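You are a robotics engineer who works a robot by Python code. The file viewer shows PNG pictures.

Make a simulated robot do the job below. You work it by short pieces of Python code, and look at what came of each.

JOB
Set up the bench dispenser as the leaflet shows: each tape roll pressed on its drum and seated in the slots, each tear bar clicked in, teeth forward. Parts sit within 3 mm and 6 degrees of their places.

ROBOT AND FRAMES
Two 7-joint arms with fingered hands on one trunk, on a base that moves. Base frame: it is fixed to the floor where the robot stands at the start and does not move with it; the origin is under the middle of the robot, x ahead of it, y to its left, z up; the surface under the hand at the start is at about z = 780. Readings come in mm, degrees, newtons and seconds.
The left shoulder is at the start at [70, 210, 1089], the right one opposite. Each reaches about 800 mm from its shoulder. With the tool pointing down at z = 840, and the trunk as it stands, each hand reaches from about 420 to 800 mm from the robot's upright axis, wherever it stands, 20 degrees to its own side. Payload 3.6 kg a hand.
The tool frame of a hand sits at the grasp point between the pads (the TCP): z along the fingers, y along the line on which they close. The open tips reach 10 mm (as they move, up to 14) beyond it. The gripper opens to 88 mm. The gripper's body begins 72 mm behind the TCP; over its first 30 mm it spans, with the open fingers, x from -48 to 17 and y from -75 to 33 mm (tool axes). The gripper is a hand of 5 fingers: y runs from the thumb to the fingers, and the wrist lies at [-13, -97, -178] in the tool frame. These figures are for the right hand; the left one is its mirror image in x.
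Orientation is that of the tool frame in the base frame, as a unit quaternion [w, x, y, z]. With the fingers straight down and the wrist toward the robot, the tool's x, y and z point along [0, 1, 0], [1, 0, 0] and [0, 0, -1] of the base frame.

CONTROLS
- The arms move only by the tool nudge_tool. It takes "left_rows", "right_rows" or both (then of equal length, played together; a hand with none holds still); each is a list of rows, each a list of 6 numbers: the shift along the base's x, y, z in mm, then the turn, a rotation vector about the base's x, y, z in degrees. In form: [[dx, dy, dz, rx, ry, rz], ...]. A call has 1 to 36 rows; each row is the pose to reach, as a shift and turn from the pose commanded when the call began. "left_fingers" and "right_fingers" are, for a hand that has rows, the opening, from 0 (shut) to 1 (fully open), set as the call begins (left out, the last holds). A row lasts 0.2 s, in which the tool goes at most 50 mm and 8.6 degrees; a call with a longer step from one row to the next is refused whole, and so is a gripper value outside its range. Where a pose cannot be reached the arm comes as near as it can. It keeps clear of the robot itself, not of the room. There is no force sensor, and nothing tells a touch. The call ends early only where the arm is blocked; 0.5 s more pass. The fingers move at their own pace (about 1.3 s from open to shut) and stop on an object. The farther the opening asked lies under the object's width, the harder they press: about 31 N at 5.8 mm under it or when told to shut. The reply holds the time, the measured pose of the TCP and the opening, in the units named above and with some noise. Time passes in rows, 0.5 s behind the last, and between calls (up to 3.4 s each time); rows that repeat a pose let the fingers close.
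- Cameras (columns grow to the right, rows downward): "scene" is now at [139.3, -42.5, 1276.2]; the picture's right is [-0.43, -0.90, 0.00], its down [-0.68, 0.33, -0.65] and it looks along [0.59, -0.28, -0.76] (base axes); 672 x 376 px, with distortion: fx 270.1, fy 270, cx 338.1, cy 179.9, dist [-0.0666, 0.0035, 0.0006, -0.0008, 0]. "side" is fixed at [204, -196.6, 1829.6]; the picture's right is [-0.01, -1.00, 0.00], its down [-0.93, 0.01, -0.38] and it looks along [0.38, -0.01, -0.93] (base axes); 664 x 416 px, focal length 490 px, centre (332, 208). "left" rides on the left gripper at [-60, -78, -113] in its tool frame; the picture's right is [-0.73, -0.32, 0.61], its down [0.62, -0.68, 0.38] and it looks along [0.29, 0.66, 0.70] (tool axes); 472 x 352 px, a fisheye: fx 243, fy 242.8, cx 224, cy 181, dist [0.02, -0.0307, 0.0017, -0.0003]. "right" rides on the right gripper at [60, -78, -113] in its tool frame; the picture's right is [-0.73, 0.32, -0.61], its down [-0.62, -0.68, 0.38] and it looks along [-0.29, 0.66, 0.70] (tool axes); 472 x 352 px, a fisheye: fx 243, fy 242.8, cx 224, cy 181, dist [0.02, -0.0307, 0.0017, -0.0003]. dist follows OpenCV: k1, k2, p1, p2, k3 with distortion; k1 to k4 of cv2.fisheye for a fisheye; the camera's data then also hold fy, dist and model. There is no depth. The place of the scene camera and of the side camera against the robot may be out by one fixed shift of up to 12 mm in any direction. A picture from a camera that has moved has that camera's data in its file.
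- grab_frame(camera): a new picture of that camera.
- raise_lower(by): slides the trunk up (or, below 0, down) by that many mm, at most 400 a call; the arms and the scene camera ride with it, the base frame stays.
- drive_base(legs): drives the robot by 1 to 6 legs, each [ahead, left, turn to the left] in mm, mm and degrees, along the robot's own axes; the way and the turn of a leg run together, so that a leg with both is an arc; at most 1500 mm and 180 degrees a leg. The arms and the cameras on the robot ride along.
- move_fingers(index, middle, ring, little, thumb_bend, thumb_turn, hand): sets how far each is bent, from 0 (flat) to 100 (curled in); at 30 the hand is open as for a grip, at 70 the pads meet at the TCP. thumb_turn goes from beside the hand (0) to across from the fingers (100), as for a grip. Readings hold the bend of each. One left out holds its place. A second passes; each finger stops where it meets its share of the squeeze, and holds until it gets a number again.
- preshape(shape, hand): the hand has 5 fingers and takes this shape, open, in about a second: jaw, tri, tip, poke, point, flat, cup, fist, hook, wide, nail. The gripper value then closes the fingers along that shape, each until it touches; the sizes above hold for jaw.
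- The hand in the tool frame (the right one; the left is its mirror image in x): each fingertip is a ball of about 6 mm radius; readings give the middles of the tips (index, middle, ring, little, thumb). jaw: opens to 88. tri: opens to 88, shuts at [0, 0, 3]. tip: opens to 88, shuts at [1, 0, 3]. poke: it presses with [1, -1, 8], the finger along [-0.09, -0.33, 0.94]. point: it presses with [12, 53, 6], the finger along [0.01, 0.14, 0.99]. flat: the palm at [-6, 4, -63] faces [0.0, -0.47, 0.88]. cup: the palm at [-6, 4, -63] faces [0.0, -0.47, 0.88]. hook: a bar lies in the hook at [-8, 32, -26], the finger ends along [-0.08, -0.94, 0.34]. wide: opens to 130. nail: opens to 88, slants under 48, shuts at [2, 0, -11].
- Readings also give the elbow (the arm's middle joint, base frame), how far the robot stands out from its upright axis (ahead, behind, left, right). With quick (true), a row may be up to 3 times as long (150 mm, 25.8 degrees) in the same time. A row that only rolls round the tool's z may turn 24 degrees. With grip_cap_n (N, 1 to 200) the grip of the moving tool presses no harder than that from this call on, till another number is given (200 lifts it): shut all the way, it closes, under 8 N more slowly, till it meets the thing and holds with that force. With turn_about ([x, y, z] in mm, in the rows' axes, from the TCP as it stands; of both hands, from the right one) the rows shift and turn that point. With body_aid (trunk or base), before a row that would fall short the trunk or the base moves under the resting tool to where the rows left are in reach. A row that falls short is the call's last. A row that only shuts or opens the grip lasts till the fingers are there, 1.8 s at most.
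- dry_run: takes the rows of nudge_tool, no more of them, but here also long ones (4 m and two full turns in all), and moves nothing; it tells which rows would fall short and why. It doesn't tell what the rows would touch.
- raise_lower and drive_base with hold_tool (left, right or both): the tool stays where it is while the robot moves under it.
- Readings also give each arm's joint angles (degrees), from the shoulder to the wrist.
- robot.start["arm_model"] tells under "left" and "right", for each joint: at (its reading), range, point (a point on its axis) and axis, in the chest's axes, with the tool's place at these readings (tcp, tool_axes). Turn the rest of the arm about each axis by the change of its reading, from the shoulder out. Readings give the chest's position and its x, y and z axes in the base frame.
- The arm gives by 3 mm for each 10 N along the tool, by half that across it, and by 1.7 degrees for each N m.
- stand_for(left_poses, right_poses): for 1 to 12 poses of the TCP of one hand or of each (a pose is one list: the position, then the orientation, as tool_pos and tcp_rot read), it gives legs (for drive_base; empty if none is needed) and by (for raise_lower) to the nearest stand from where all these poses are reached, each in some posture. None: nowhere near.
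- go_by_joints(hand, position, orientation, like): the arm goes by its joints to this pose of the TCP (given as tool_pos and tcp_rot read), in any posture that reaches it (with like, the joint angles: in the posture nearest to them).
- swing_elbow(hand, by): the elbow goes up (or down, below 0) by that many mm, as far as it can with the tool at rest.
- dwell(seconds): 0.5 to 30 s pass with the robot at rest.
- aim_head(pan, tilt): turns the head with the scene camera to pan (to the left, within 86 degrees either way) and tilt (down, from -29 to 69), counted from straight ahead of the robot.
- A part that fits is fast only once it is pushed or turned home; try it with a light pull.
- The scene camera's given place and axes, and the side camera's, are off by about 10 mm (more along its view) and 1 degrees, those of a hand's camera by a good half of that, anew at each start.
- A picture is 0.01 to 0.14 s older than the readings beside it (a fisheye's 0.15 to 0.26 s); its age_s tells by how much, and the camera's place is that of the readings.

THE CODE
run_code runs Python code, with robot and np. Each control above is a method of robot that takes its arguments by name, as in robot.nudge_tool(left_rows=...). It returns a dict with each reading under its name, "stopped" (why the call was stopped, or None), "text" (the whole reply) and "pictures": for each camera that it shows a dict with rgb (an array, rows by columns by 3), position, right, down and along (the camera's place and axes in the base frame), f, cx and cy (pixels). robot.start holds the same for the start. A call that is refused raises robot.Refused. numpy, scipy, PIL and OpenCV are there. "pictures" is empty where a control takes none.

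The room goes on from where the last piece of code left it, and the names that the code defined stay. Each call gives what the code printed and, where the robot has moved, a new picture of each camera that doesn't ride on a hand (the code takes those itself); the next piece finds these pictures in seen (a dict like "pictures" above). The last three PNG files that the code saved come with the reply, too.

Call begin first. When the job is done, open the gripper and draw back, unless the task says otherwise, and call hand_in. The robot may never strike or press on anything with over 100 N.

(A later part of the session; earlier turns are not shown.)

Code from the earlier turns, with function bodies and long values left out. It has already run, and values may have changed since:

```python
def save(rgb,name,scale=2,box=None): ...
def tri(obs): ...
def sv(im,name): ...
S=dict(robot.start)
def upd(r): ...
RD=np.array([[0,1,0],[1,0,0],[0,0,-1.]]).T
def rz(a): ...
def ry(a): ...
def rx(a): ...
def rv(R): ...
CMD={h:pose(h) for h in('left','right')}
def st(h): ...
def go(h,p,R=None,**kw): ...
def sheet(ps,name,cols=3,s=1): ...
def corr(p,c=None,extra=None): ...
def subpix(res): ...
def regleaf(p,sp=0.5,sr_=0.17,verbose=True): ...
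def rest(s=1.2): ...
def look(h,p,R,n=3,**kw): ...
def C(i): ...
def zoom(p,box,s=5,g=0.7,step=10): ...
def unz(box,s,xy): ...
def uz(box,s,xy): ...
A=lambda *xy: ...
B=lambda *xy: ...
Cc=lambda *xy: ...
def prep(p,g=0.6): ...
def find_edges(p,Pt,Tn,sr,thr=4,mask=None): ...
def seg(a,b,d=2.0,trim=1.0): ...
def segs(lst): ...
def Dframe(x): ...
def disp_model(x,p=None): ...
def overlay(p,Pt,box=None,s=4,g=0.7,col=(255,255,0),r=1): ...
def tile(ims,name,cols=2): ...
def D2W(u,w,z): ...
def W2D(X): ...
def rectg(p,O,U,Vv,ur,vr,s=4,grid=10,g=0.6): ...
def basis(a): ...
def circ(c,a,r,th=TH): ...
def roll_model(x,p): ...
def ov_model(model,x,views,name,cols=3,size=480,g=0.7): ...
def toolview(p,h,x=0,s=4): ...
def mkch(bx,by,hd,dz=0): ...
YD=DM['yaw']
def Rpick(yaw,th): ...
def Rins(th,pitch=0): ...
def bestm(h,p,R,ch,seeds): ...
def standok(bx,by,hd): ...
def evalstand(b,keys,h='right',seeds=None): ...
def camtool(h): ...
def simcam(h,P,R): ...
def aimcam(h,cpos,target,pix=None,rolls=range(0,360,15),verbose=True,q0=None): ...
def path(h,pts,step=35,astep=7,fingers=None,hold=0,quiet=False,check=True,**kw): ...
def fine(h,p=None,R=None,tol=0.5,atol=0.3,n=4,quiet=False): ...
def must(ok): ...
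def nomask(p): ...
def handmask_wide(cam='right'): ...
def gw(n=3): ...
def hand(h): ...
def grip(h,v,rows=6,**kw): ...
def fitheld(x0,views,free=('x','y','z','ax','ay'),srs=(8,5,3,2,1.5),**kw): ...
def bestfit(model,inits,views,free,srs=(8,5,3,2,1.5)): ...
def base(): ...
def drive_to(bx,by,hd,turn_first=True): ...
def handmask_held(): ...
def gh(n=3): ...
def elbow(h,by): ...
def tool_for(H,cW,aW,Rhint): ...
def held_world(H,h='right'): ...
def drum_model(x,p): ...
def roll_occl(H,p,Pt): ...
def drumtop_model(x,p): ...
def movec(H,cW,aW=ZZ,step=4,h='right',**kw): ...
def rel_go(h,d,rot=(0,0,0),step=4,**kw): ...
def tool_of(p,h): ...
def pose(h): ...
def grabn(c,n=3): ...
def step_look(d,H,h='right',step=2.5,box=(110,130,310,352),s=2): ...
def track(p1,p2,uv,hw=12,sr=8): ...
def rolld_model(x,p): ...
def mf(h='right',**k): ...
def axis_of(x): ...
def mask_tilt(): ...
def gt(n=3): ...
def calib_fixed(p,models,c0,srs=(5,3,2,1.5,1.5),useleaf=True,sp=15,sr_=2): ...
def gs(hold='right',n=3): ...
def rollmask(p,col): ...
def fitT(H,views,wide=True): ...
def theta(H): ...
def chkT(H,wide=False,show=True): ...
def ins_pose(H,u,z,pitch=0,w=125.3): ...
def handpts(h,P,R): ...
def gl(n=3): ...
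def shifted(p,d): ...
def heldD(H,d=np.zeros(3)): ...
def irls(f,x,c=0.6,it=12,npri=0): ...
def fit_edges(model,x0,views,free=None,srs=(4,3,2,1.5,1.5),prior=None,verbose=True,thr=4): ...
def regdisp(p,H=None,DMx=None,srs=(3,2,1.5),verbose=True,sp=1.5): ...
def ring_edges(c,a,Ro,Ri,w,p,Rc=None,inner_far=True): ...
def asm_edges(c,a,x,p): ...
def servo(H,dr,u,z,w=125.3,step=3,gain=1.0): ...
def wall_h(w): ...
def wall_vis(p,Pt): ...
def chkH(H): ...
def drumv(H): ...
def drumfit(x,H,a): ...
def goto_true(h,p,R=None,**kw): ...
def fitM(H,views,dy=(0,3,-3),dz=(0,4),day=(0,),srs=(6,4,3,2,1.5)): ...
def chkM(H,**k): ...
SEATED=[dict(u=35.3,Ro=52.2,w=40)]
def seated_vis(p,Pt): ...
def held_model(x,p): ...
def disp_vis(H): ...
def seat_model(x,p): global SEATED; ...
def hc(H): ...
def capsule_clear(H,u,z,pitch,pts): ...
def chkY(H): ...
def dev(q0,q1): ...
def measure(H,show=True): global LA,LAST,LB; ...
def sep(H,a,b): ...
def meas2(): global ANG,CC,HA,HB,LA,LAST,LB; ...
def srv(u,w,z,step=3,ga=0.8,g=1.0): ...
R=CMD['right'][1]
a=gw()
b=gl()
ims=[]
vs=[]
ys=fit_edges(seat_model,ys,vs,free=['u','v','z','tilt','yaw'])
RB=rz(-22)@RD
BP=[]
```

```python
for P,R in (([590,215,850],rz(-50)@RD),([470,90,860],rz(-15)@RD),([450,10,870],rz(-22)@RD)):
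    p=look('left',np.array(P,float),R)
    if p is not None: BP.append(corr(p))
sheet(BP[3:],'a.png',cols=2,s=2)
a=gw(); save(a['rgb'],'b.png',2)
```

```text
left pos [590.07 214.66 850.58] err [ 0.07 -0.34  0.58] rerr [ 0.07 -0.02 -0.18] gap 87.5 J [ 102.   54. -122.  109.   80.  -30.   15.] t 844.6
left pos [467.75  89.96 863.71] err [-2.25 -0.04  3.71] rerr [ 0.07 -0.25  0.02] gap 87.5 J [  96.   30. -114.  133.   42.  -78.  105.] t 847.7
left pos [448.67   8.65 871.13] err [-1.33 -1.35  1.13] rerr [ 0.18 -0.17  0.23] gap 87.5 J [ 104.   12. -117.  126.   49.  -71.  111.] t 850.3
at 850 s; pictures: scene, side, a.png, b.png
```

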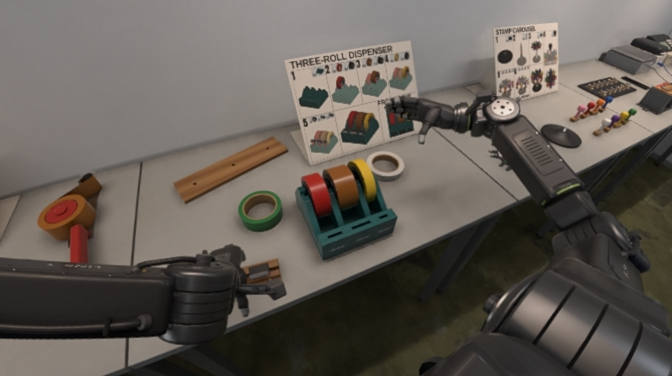

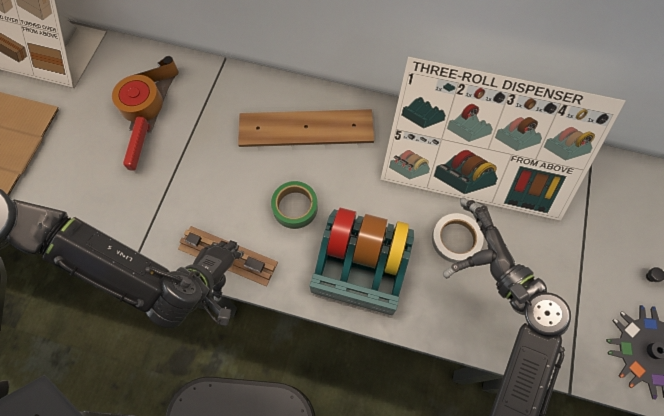

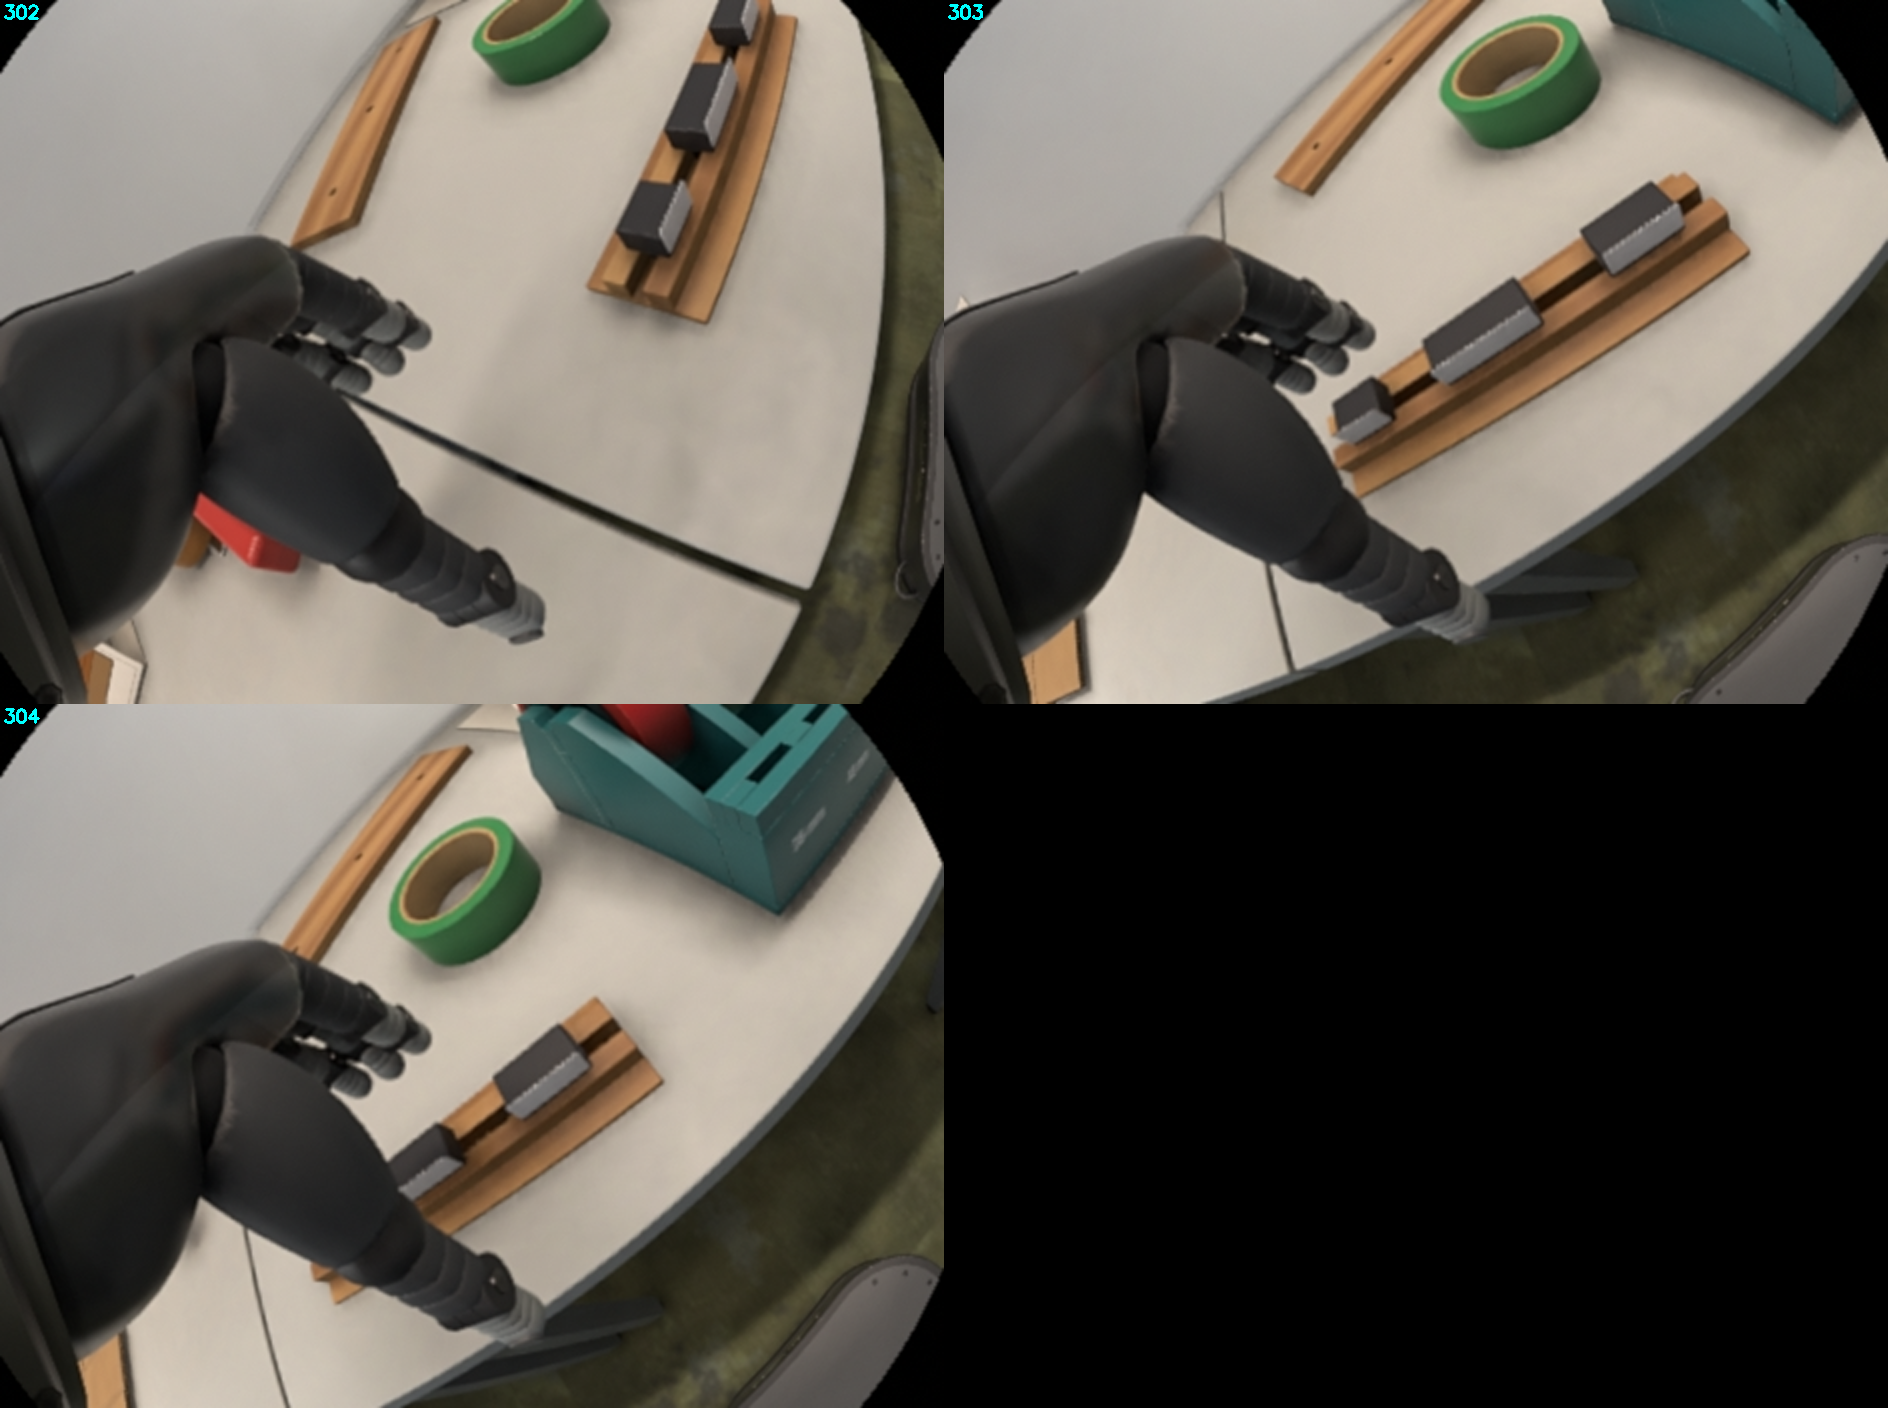

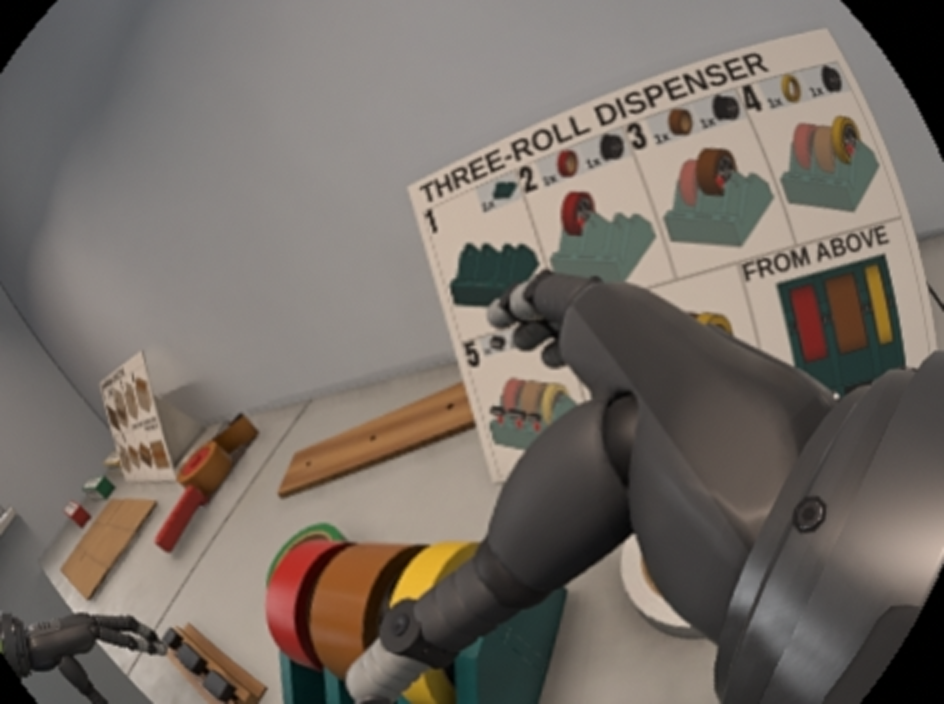

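```python
tile([zoom(BP[2],(260,90,472,320),5,g=0.6),zoom(BP[3],(280,0,420,175),6,g=0.6)],'a.png')
tile([zoom(BP[4],(180,70,420,260),5,g=0.6),zoom(BP[1],(300,190,430,300),6,g=0.6)],'b.png')
```

```text
at 850 s; pictures: none, as the robot has not moved
```

```python
import os; print(os.getcwd(), os.listdir('.')[:20])
tile([zoom(BP[2],(260,90,472,320),5,g=0.6),zoom(BP[3],(280,0,420,175),6,g=0.6)],'bars1.png')
tile([zoom(BP[4],(180,70,420,260),5,g=0.6),zoom(BP[1],(300,190,430,300),6,g=0.6)],'bars2.png')
```

```text
/workdir/runs/start0 ['now.json', '.link', '.new', 'a.png', '.mark', 'c.png', '.shown', 'printed.txt', 'pics', 'b.png']
at 850 s; pictures: none, as the robot has not moved
```

View /workdir/runs/start0/bars1.png

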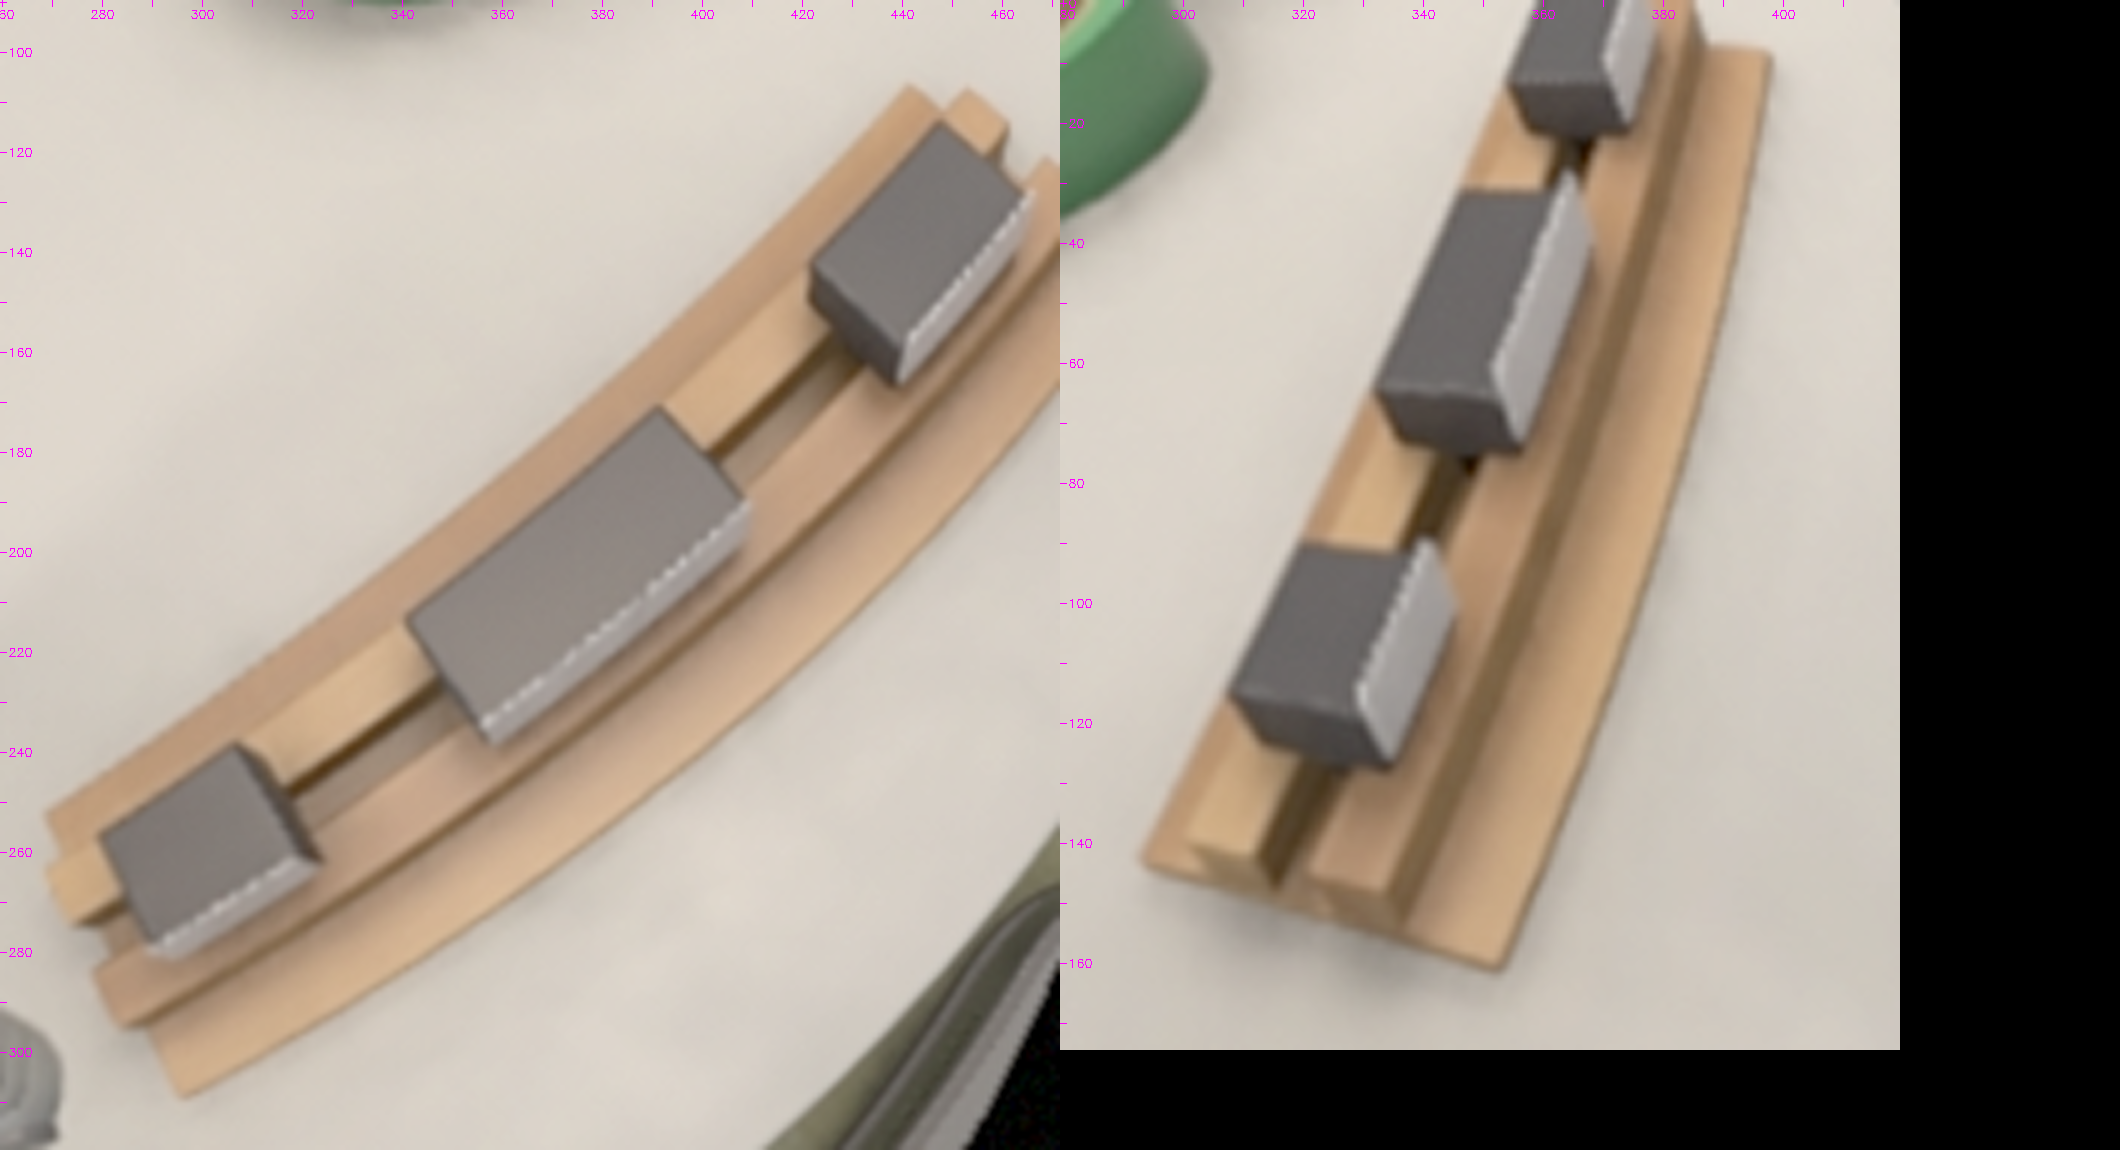

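View /workdir/runs/start0/bars2.png

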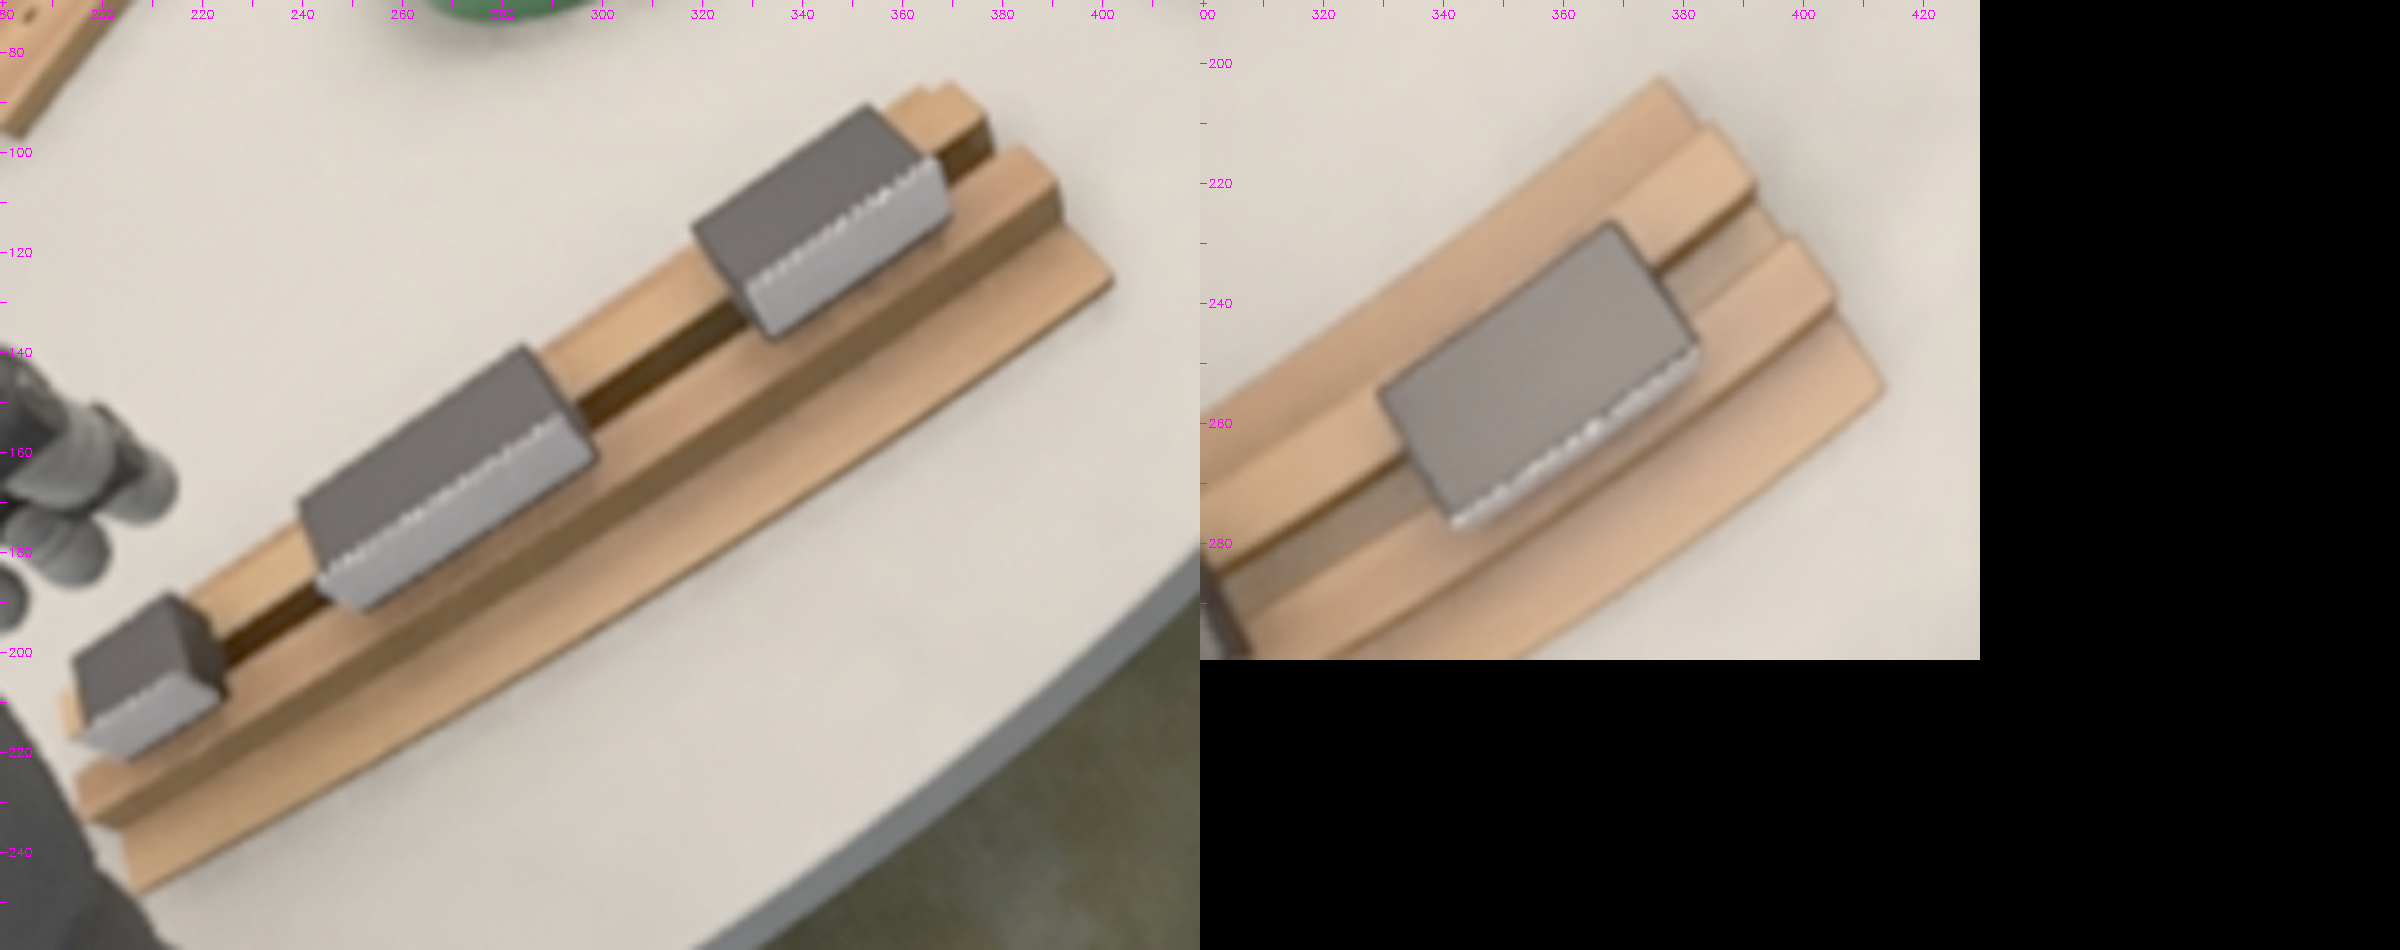

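```python
obs={
's_blt':[(2,(279.1,256.1)),(3,(307.7,114.8)),(4,(193.7,201.5))],
's_brt':[(2,(306.9,237.9)),(3,(319.5,90)),(4,(213.9,187.9))],
's_flb':[(2,(292.5,281.5)),(3,(335,128)),(4,(205.1,221.9))],
'l_blt':[(2,(340.5,213.5)),(3,(331.8,64.7)),(4,(238.9,169.5))],
'l_brt':[(2,(391.1,170.3)),(3,(346.5,30.8)),(4,(284.3,138.1))],
'l_flb':[(2,(358.5,238.5)),(3,(356.5,75.5)),(4,(251.5,192.1))],
'm_blt':[(2,(421.5,142.1)),(3,(354,12.8)),(4,(317.9,114.9))],
'm_brt':[(2,(447.5,113.5)),(4,(353.3,90.1))],
'm_flb':[(2,(438.9,167.1)),(3,(374.5,22.2)),(4,(334.1,137.9))]}
K={}
for k,o_ in obs.items():
    X,res=tri([(BP[i],uv) for i,uv in o_]); K[k]=X; print(k,X,[r.tolist() for r in res])
d=K['m_brt']-K['s_blt']; yr=np.degrees(np.arctan2(d[0],-d[1])); print('yaw',yr)
U_=rz(yr)@[0,-1,0]; W_=rz(yr)@[1,0,0]
for b_ in 'slm': print(b_,'L',(K[b_+'_brt']-K[b_+'_blt'])@U_,'D',(K[b_+'_blt']-K[b_+'_flb'])@W_,'H',(K[b_+'_blt']-K[b_+'_flb'])[2])
```

```text
s_blt [560.8  114.14 809.82] [[-0.7, 0.6], [-0.1, -0.3], [0.6, -0.2]]
s_brt [550.46  89.58 809.19] [[-0.5, -0.0], [0.4, -0.0], [0.2, -0.1]]
s_flb [541.87 123.44 798.77] [[1.5, -0.5], [-0.8, 0.2], [-0.8, 0.5]]
l_blt [538.09  60.71 809.29] [[-0.7, -0.3], [0.0, -0.4], [0.4, 0.5]]
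l_brt [517.92  14.24 810.  ] [[-0.1, 0.2], [-0.1, -0.1], [0.1, -0.1]]
l_flb [518.6   69.17 798.24] [[-1.2, 0.1], [0.1, -0.6], [0.7, 0.3]]
m_blt [503.79 -18.18 809.89] [[-0.1, -0.3], [0.2, 0.0], [-0.1, 0.1]]
m_brt [488.62 -54.03 809.61] [[0.0, -0.2], [-0.0, 0.2]]
m_flb [484.63 -10.37 797.59] [[-0.9, -0.1], [0.2, -0.3], [0.4, 0.2]]
yaw -23.228460224264285
s L 26.647943065410765 D 21.06084221694141 H 11.05076749856164
l L 50.65482587012171 D 21.245718602990593 H 11.046605722965296
m L 38.927903665361846 D 20.69081889693942 H 12.294161326709627
at 850 s; pictures: none, as the robot has not moved
```

```python
def box_edges(c,Rb,L,D,Hh,cam,n=(12,6,4),skip_front_top=True):
    """c: centre of the head's top face; Rb columns: u (length), w (back), z"""
    lo=np.array([-L/2,-D/2,-Hh]); hi=np.array([L/2,D/2,0]); e=Rb.T@(cam-c)
    out=[]; vis=[]
    for ax in range(3):
        i,j=[k for k in range(3) if k!=ax]
        for si in (0,1):
            for sj in (0,1):
                if skip_front_top and ax==0 and si==0 and sj==1: continue
                a_=lo.copy(); a_[i]=(lo,hi)[si][i]; a_[j]=(lo,hi)[sj][j]; b_=a_.copy(); b_[ax]=hi[ax]
                fi=(e[i]-a_[i])*(1 if si else -1); fj=(e[j]-a_[j])*(1 if sj else -1); dist=np.linalg.norm(e)
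                v=max(fi,fj)>0.05*dist
                if fi>0 and fj>0 and min(fi,fj)<0.3*dist: v=False
                out.append((c+Rb@a_,c+Rb@b_,n[ax])); vis+= [v]*n[ax]
    Pt,Tn=segs(out); return Pt,Tn,np.array(vis)
def Rbar(yaw,pit=0,rol=0): 
    B=np.stack([[0,-1,0],[1,0,0],[0,0,1]],1).astype(float); return rz(yaw)@B@rx(pit)@ry(rol)
def bar_model(x,p): return box_edges(np.array([x['x'],x['y'],x['z']]),Rbar(x['yaw'],x.get('pit',0),x.get('rol',0)),x['L'],x['D'],x['H'],p['position'])
BARS={}
for b_,L in (('s',27),('l',51),('m',39)):
    c=(K[b_+'_blt']+K[b_+'_brt'])/2-W_*10.5
    x0=dict(x=c[0],y=c[1],z=809.7,yaw=yr,L=L,D=21,H=12)
    BARS[b_]=fit_edges(bar_model,x0,BP,srs=(2.5,2,1.5))
ims=[]
for p in (BP[2],BP[3],BP[4]):
    Pt=np.vstack([(lambda o:o[0][o[2]])(bar_model(BARS[k],p)) for k in 'slm']); ims.append(overlay(p,Pt,None,None,g=0.6))
tile(ims,'a.png',3)
res=[]
for bx,by,hd in ((60,90,-5),(20,0,-10),(0,-40,-16),(0,-100,-16),(-20,-140,-16),(0,-60,-30),(-30,-100,-25),(-40,-60,-16),(20,-20,-25),(0,-100,-5)):
    ch=mkch(bx,by,hd,24); ms=[]
    for k in 'slm': ms.append(bestm('left',[BARS[k]['x'],BARS[k]['y'],808],rz(yr)@RD,ch,[[100,20,-106,110,56,-60,80]])[0])
    for u in (35,97,153.5): ms.append(bestm('left',D2W(u,14,860),rz(YD)@RD,ch,[[100,20,-106,110,56,-60,80]])[0])
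    print(bx,by,hd,np.round(ms),np.round(standok(bx,by,hd)))
```

```text
{'x': 546.65, 'y': 105.31, 'z': 809.03, 'yaw': -21.94, 'L': 27.41, 'D': 20.55, 'H': 11.81} n [40, 41, 41, 52, 46, 0] med 0.421 sd [0.05 0.04 0.09 0.21 0.09 0.09 0.17]
{'x': 518.72, 'y': 41.29, 'z': 809.51, 'yaw': -23.31, 'L': 52.35, 'D': 21.02, 'H': 11.05} n [33, 22, 44, 52, 43, 28] med 0.289 sd [0.05 0.04 0.09 0.11 0.08 0.09 0.16]
{'x': 487.28, 'y': -32.98, 'z': 809.24, 'yaw': -23.09, 'L': 39.69, 'D': 20.3, 'H': 11.82} n [44, 44, 46, 35, 43, 44] med 0.298 sd [0.04 0.05 0.1  0.15 0.07 0.09 0.16]
60 90 -5 [24. 17. 18. -1. -1. -1.] [371. 181.]
20 0 -10 [26. 24. 17. 14.  8. -1.] [383. 214.]
0 -40 -16 [22. 22. 20. 14. 14.  8.] [390. 239.]
0 -100 -16 [25. 21. 16. 14. 14. 14.] [372. 261.]
-20 -140 -16 [30. 20. 18. 11. 14. 14.] [380. 237.]
0 -60 -30 [19. 12.  8.  8. 15. 15.] [384. 253.]
-30 -100 -25 [26. 18. 15. 14. 14. 14.] [401. 282.]
-40 -60 -16 [34. 25. 26. 18. 16. 15.] [422. 283.]
20 -20 -25 [17. 12. 11. 15. 15.  8.] [377. 212.]
0 -100 -5 [35. 26. 25. 18. 15.  8.] [372. 269.]
at 850 s; pictures: a.png
```

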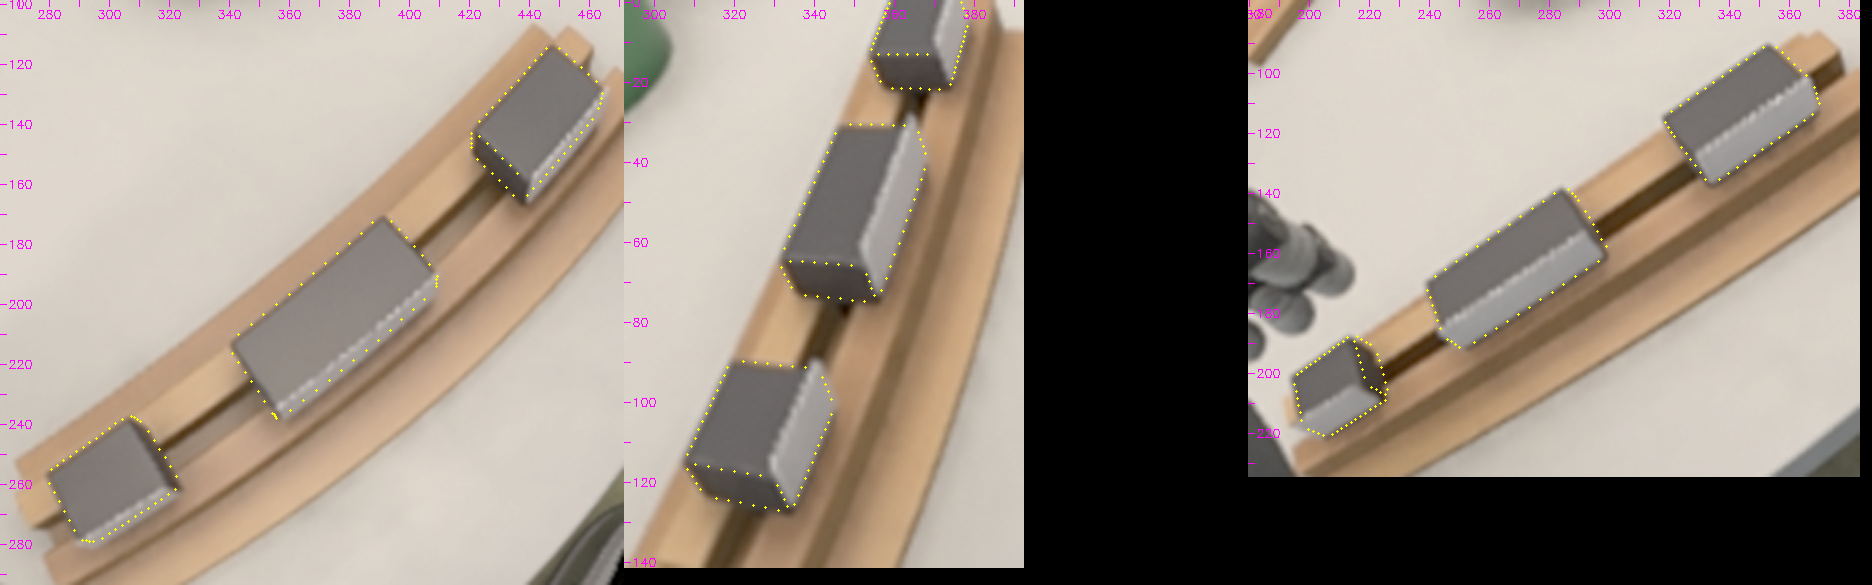

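```python
for bx,by,hd in ((-50,-110,-12),(-60,-130,-12),(-80,-110,-16),(-40,-140,-8),(-80,-150,-10)):
    ch=mkch(bx,by,hd,24); ms=[]
    for k in 'slm': ms.append(bestm('left',[BARS[k]['x'],BARS[k]['y'],808],rz(yr)@RD,ch,[[100,20,-106,110,56,-60,80]])[0])
    qs=[]
    for u in (35,97,153.5): 
        m,q=bestm('left',D2W(u,14,860),rz(YD)@RD,ch,[[100,20,-106,110,56,-60,80]]); ms.append(m); qs.append(q)
    print(bx,by,hd,np.round(ms),np.round(standok(bx,by,hd)),np.round(qs[0]),np.round(qs[2]))
```

```text
-50 -110 -12 [38. 30. 27. 16. 19. 17.] [417. 278.] [ 104.   21. -120.  114.   51.  -65.  103.] [ 106.   -2. -120.   99.   62.  -64.  109.]
-60 -130 -12 [43. 35. 26. 17. 20. 18.] [421. 267.] [ 104.   25. -121.  115.   51.  -64.  102.] [ 107.    1. -121.  101.   61.  -63.  109.]
-80 -110 -16 [43. 35. 32. 18. 21. 19.] [446. 297.] [ 105.   27. -121.  112.   52.  -63.  101.] [ 107.    3. -123.   98.   62.  -62.  107.]
-40 -140 -8 [43. 35. 27. 17. 19. 17.] [399. 248.] [ 104.   21. -120.  117.   50.  -64.  103.] [ 107.   -2. -120.  103.   60.  -64.  110.]
-80 -150 -10 [42. 40. 32. 21. 17. 21.] [434. 263.] [ 104.   26. -121.  112.   51.  -60.   97.] [ 107.    3. -122.  100.   61.  -60.  106.]
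at 850 s; pictures: none, as the robot has not moved
```

```python
must(go('left',[540,180,1000],rz(-15)@RD,quiet=True))
upd(robot.preshape(shape='tri',hand='left')); upd(robot.preshape(shape='fist',hand='right')); hand('left'); hand('right')
drive_to(-60,-130,-12,turn_first=False); st('left'); st('right')
for v in (0.5,0.36,0.25): grip('left',v,7)
grip('left',0.5,7); rest(1.0)
b=corr(grabn('left')); a=corr(grabn('right')); sheet([b,a],'a.png',cols=2,s=2)
```

```text
left gap 86.2 bend [31.0, 30.0, 95.0, 96.0, 30.0, 97.0] tips [[-6.5, 48.6, 1.6], [7.2, 49.5, 3.1], [20.9, -6.1, -45.8], [30.8, -6.4, -51.9], [0.2, -50.1, 0.6]]
right gap 0.0 bend [97.0, 98.0, 96.0, 97.0, 88.0, 64.0] tips [[5.5, -5.9, -44.2], [-8.1, -6.0, -45.8], [-20.8, -9.5, -47.4], [-31.9, -9.0, -52.6], [17.5, 16.8, -16.1]]
stopped None [ -60.4 -136.   -11.6] ['stands out: [535.0, 267.0, 495.0, 666.0]']
left pos [ 425.25 -100.45 1000.67] err [0. 0. 0.] rerr [0. 0. 0.] gap 86.2 J [ 126.   48. -118.  128.   71.  -63.   76.] t 858.5
right pos [ 302.76 -678.75 1004.78] err [0. 0. 0.] rerr [0. 0. 0.] gap 80.8 J [-14.  63.  32.  85. 132. -61.   7.] t 858.5
left gap 42.1 bend [50.0, 50.0, 95.0, 96.0, 52.0, 100.0] tips [[-7.1, 27.9, 3.4], [7.3, 28.2, 2.8], [20.9, -6.1, -45.8], [32.0, -7.5, -52.2], [-0.2, -28.0, 2.3]]
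left gap 31.3 bend [56.0, 56.0, 95.0, 96.0, 56.0, 100.0] tips [[-7.4, 20.5, 3.2], [6.6, 22.0, 3.1], [20.9, -6.1, -45.8], [30.0, -6.8, -52.1], [0.2, -22.3, 2.1]]
left gap 21.4 bend [60.0, 60.0, 95.0, 96.0, 61.0, 100.0] tips [[-9.0, 17.1, 2.6], [7.0, 17.7, 3.6], [20.9, -6.1, -45.8], [30.0, -6.8, -52.1], [0.1, -18.4, 3.5]]
left gap 42.7 bend [50.0, 50.0, 95.0, 96.0, 51.0, 100.0] tips [[-8.1, 28.7, 3.6], [7.3, 28.1, 3.9], [20.9, -6.1, -45.8], [30.0, -6.8, -52.1], [-0.2, -27.8, 3.3]]
at 868 s; pictures: scene, side, a.png
```

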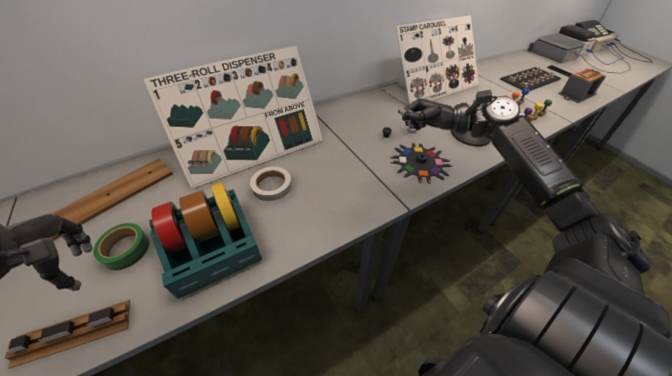

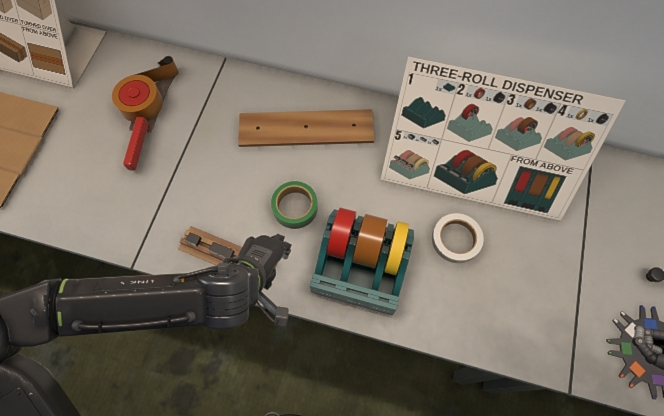

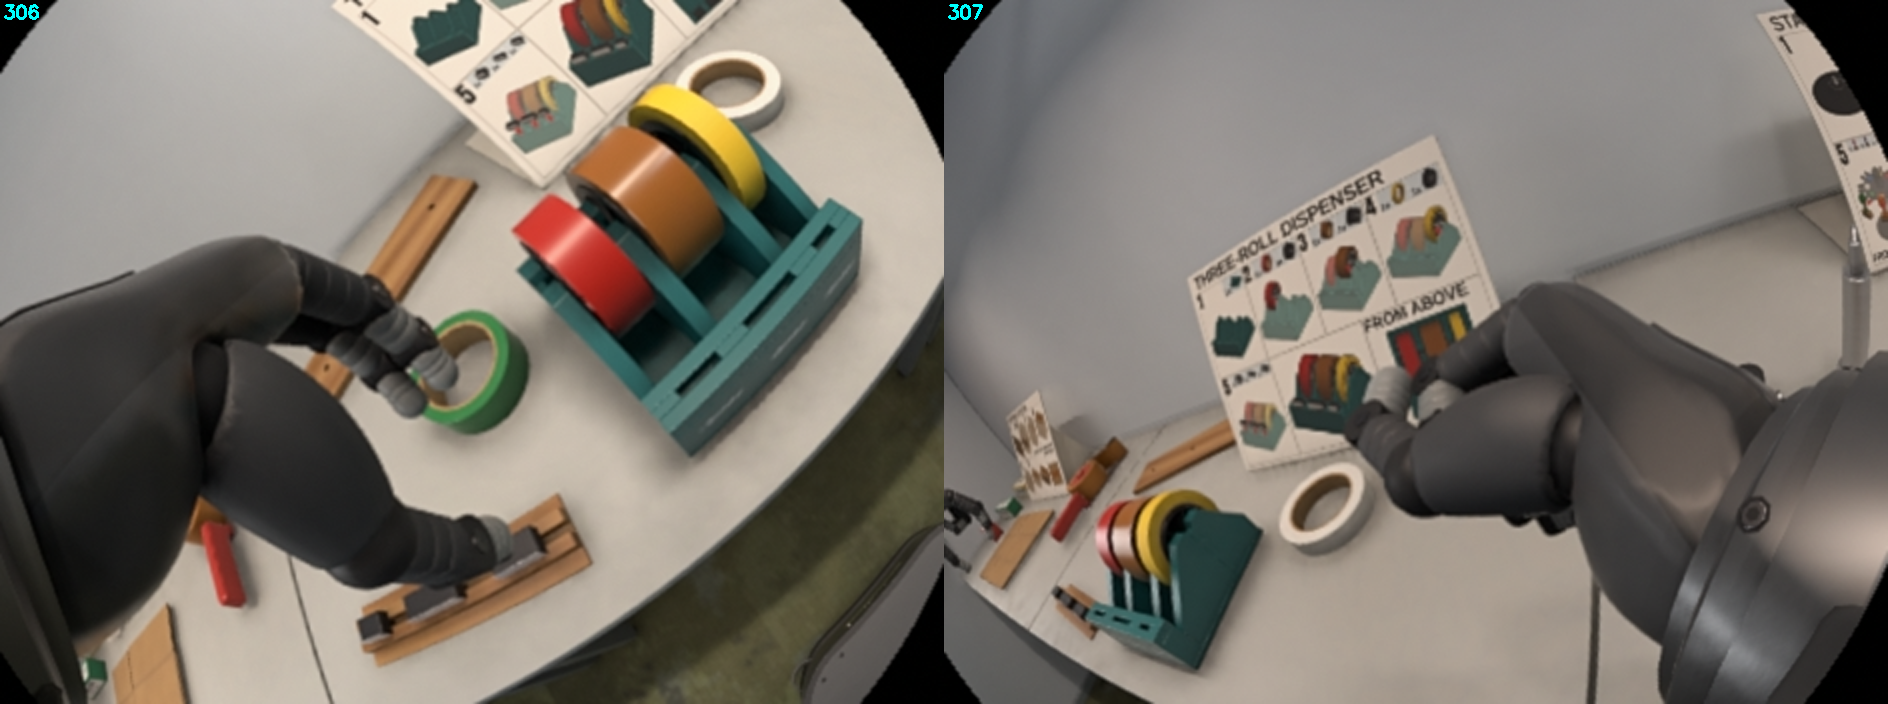

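```python
def circ_tips(p,h,idx=(0,1,4),r=6.5):
    P,R=p['tool']; out=[]
    for i in idx:
        c=P+R@np.array(S[h+'_fingertips'][i]); v=c-p['position']; v/=np.linalg.norm(v); e1=np.cross(v,[0,0,1.]); e1/=np.linalg.norm(e1); e2=np.cross(v,e1)
        t=np.linspace(0,2*np.pi,24,endpoint=False); out.append(c+r*(np.cos(t)[:,None]*e1+np.sin(t)[:,None]*e2))
    return np.vstack(out)
Bm=BARS['m']; RB=rz(-23.1)@RD
Pb=np.array([Bm['x'],Bm['y'],808.0])
must(path('left',[(Pb+[0,0,120],RB),(Pb+[0,0,32],RB)],step=25,quiet=True)); rest(1.5); st('left')
b=corr(grabn('left'))
x1=fit_edges(bar_model,dict(Bm,L=39.3,D=20.7,H=11.8,z=809.3),[b],free=['x','y','yaw'],srs=(5,3,2,1.5))
Pt,_,v=bar_model(x1,b)
sv(overlay(b,np.vstack([Pt[v],circ_tips(b,'left')]),(160,150,330,320),6,g=0.55),'a.png')
```

```text
left pos [487.75 -32.47 842.01] err [0.48 0.51 2.01] rerr [-0.05  0.02  0.13] gap 42.7 J [ 100.   56. -122.  115.   46.  -46.   70.] t 871.9
{'x': 487.64, 'y': -33.01, 'yaw': -23.41} n [35] med 0.328 sd [0.07 0.07 0.35]
at 872 s; pictures: scene, side, a.png
```

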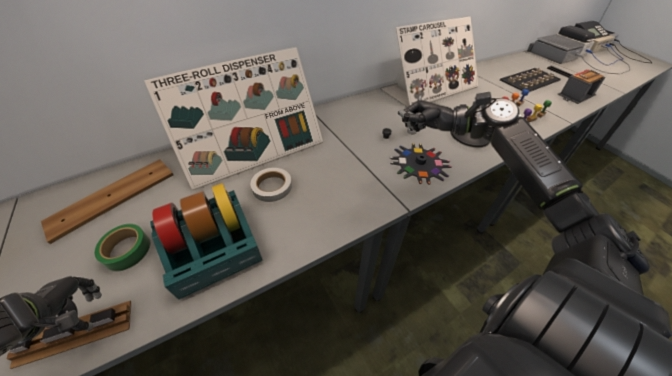

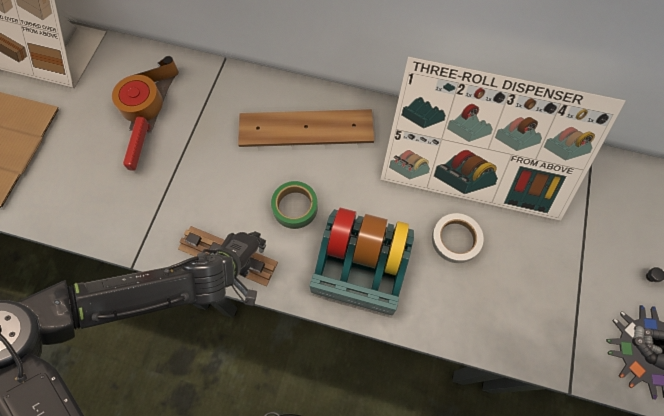

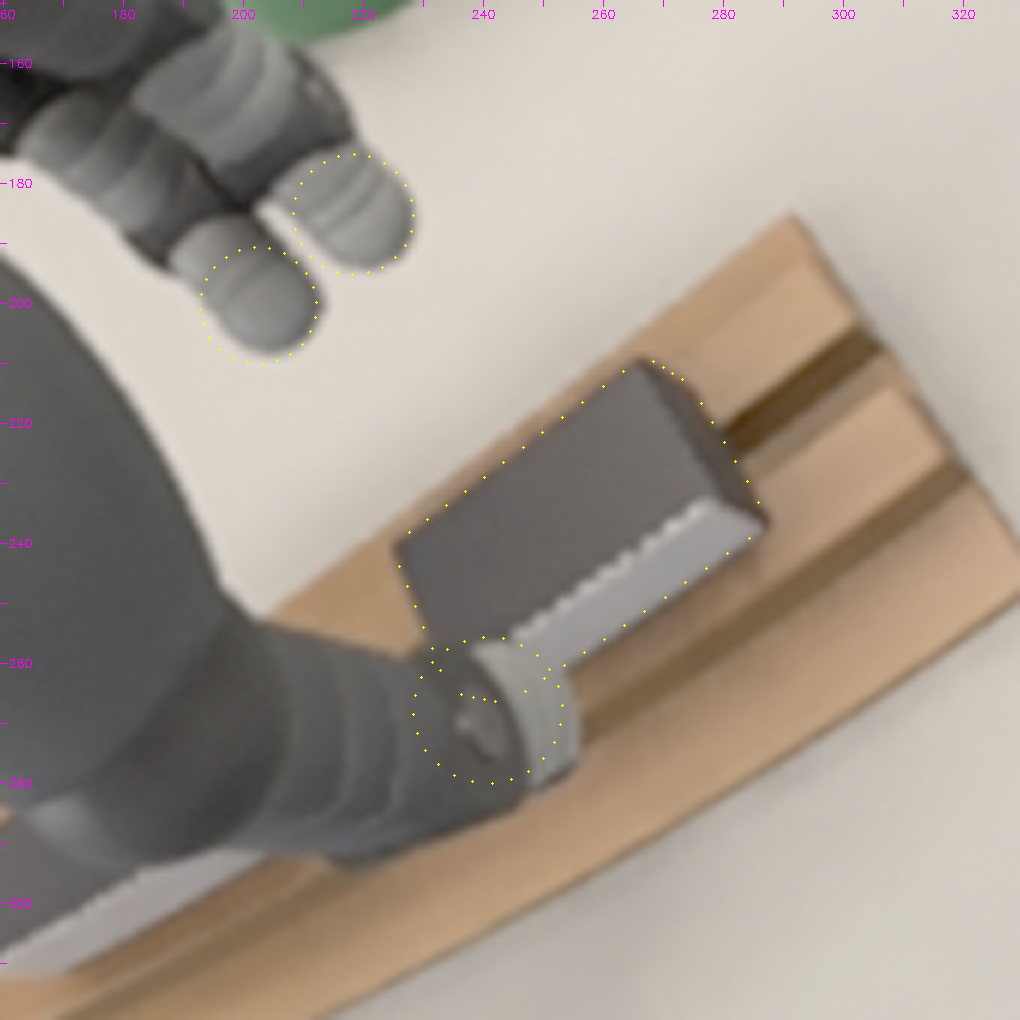

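```python
Pb=np.array([487.5,-33.0,808.2]); RB=rz(-23.2)@RD
must(goto_true('left',Pb+[0,0,10],RB,step=8,quiet=True)); rest(0.8)
must(goto_true('left',Pb,RB,step=4,quiet=True)); rest(1.0); print(pose('left')[0]-Pb, rv(pose('left')[1]@RB.T))
if np.abs(pose('left')[0]-Pb).max()>0.8:
    must(goto_true('left',Pb,RB,step=4,quiet=True)); rest(1.0); print(pose('left')[0]-Pb, rv(pose('left')[1]@RB.T))
b=corr(grabn('left')); Pt,_,v=bar_model(x1,b)
sv(overlay(b,np.vstack([Pt[v],circ_tips(b,'left')]),(160,150,330,320),5,g=0.55),'a.png'); st('left')
```

```text
[ 0.61 -0.54  0.28] [-0.11  0.02  0.07]
left pos [488.11 -33.54 808.48] err [1.34 1.45 0.94] rerr [-0.1   0.13 -0.1 ] gap 42.7 J [  94.   55. -122.  113.   40.  -43.   74.] t 876.2
at 876 s; pictures: scene, side, a.png
```

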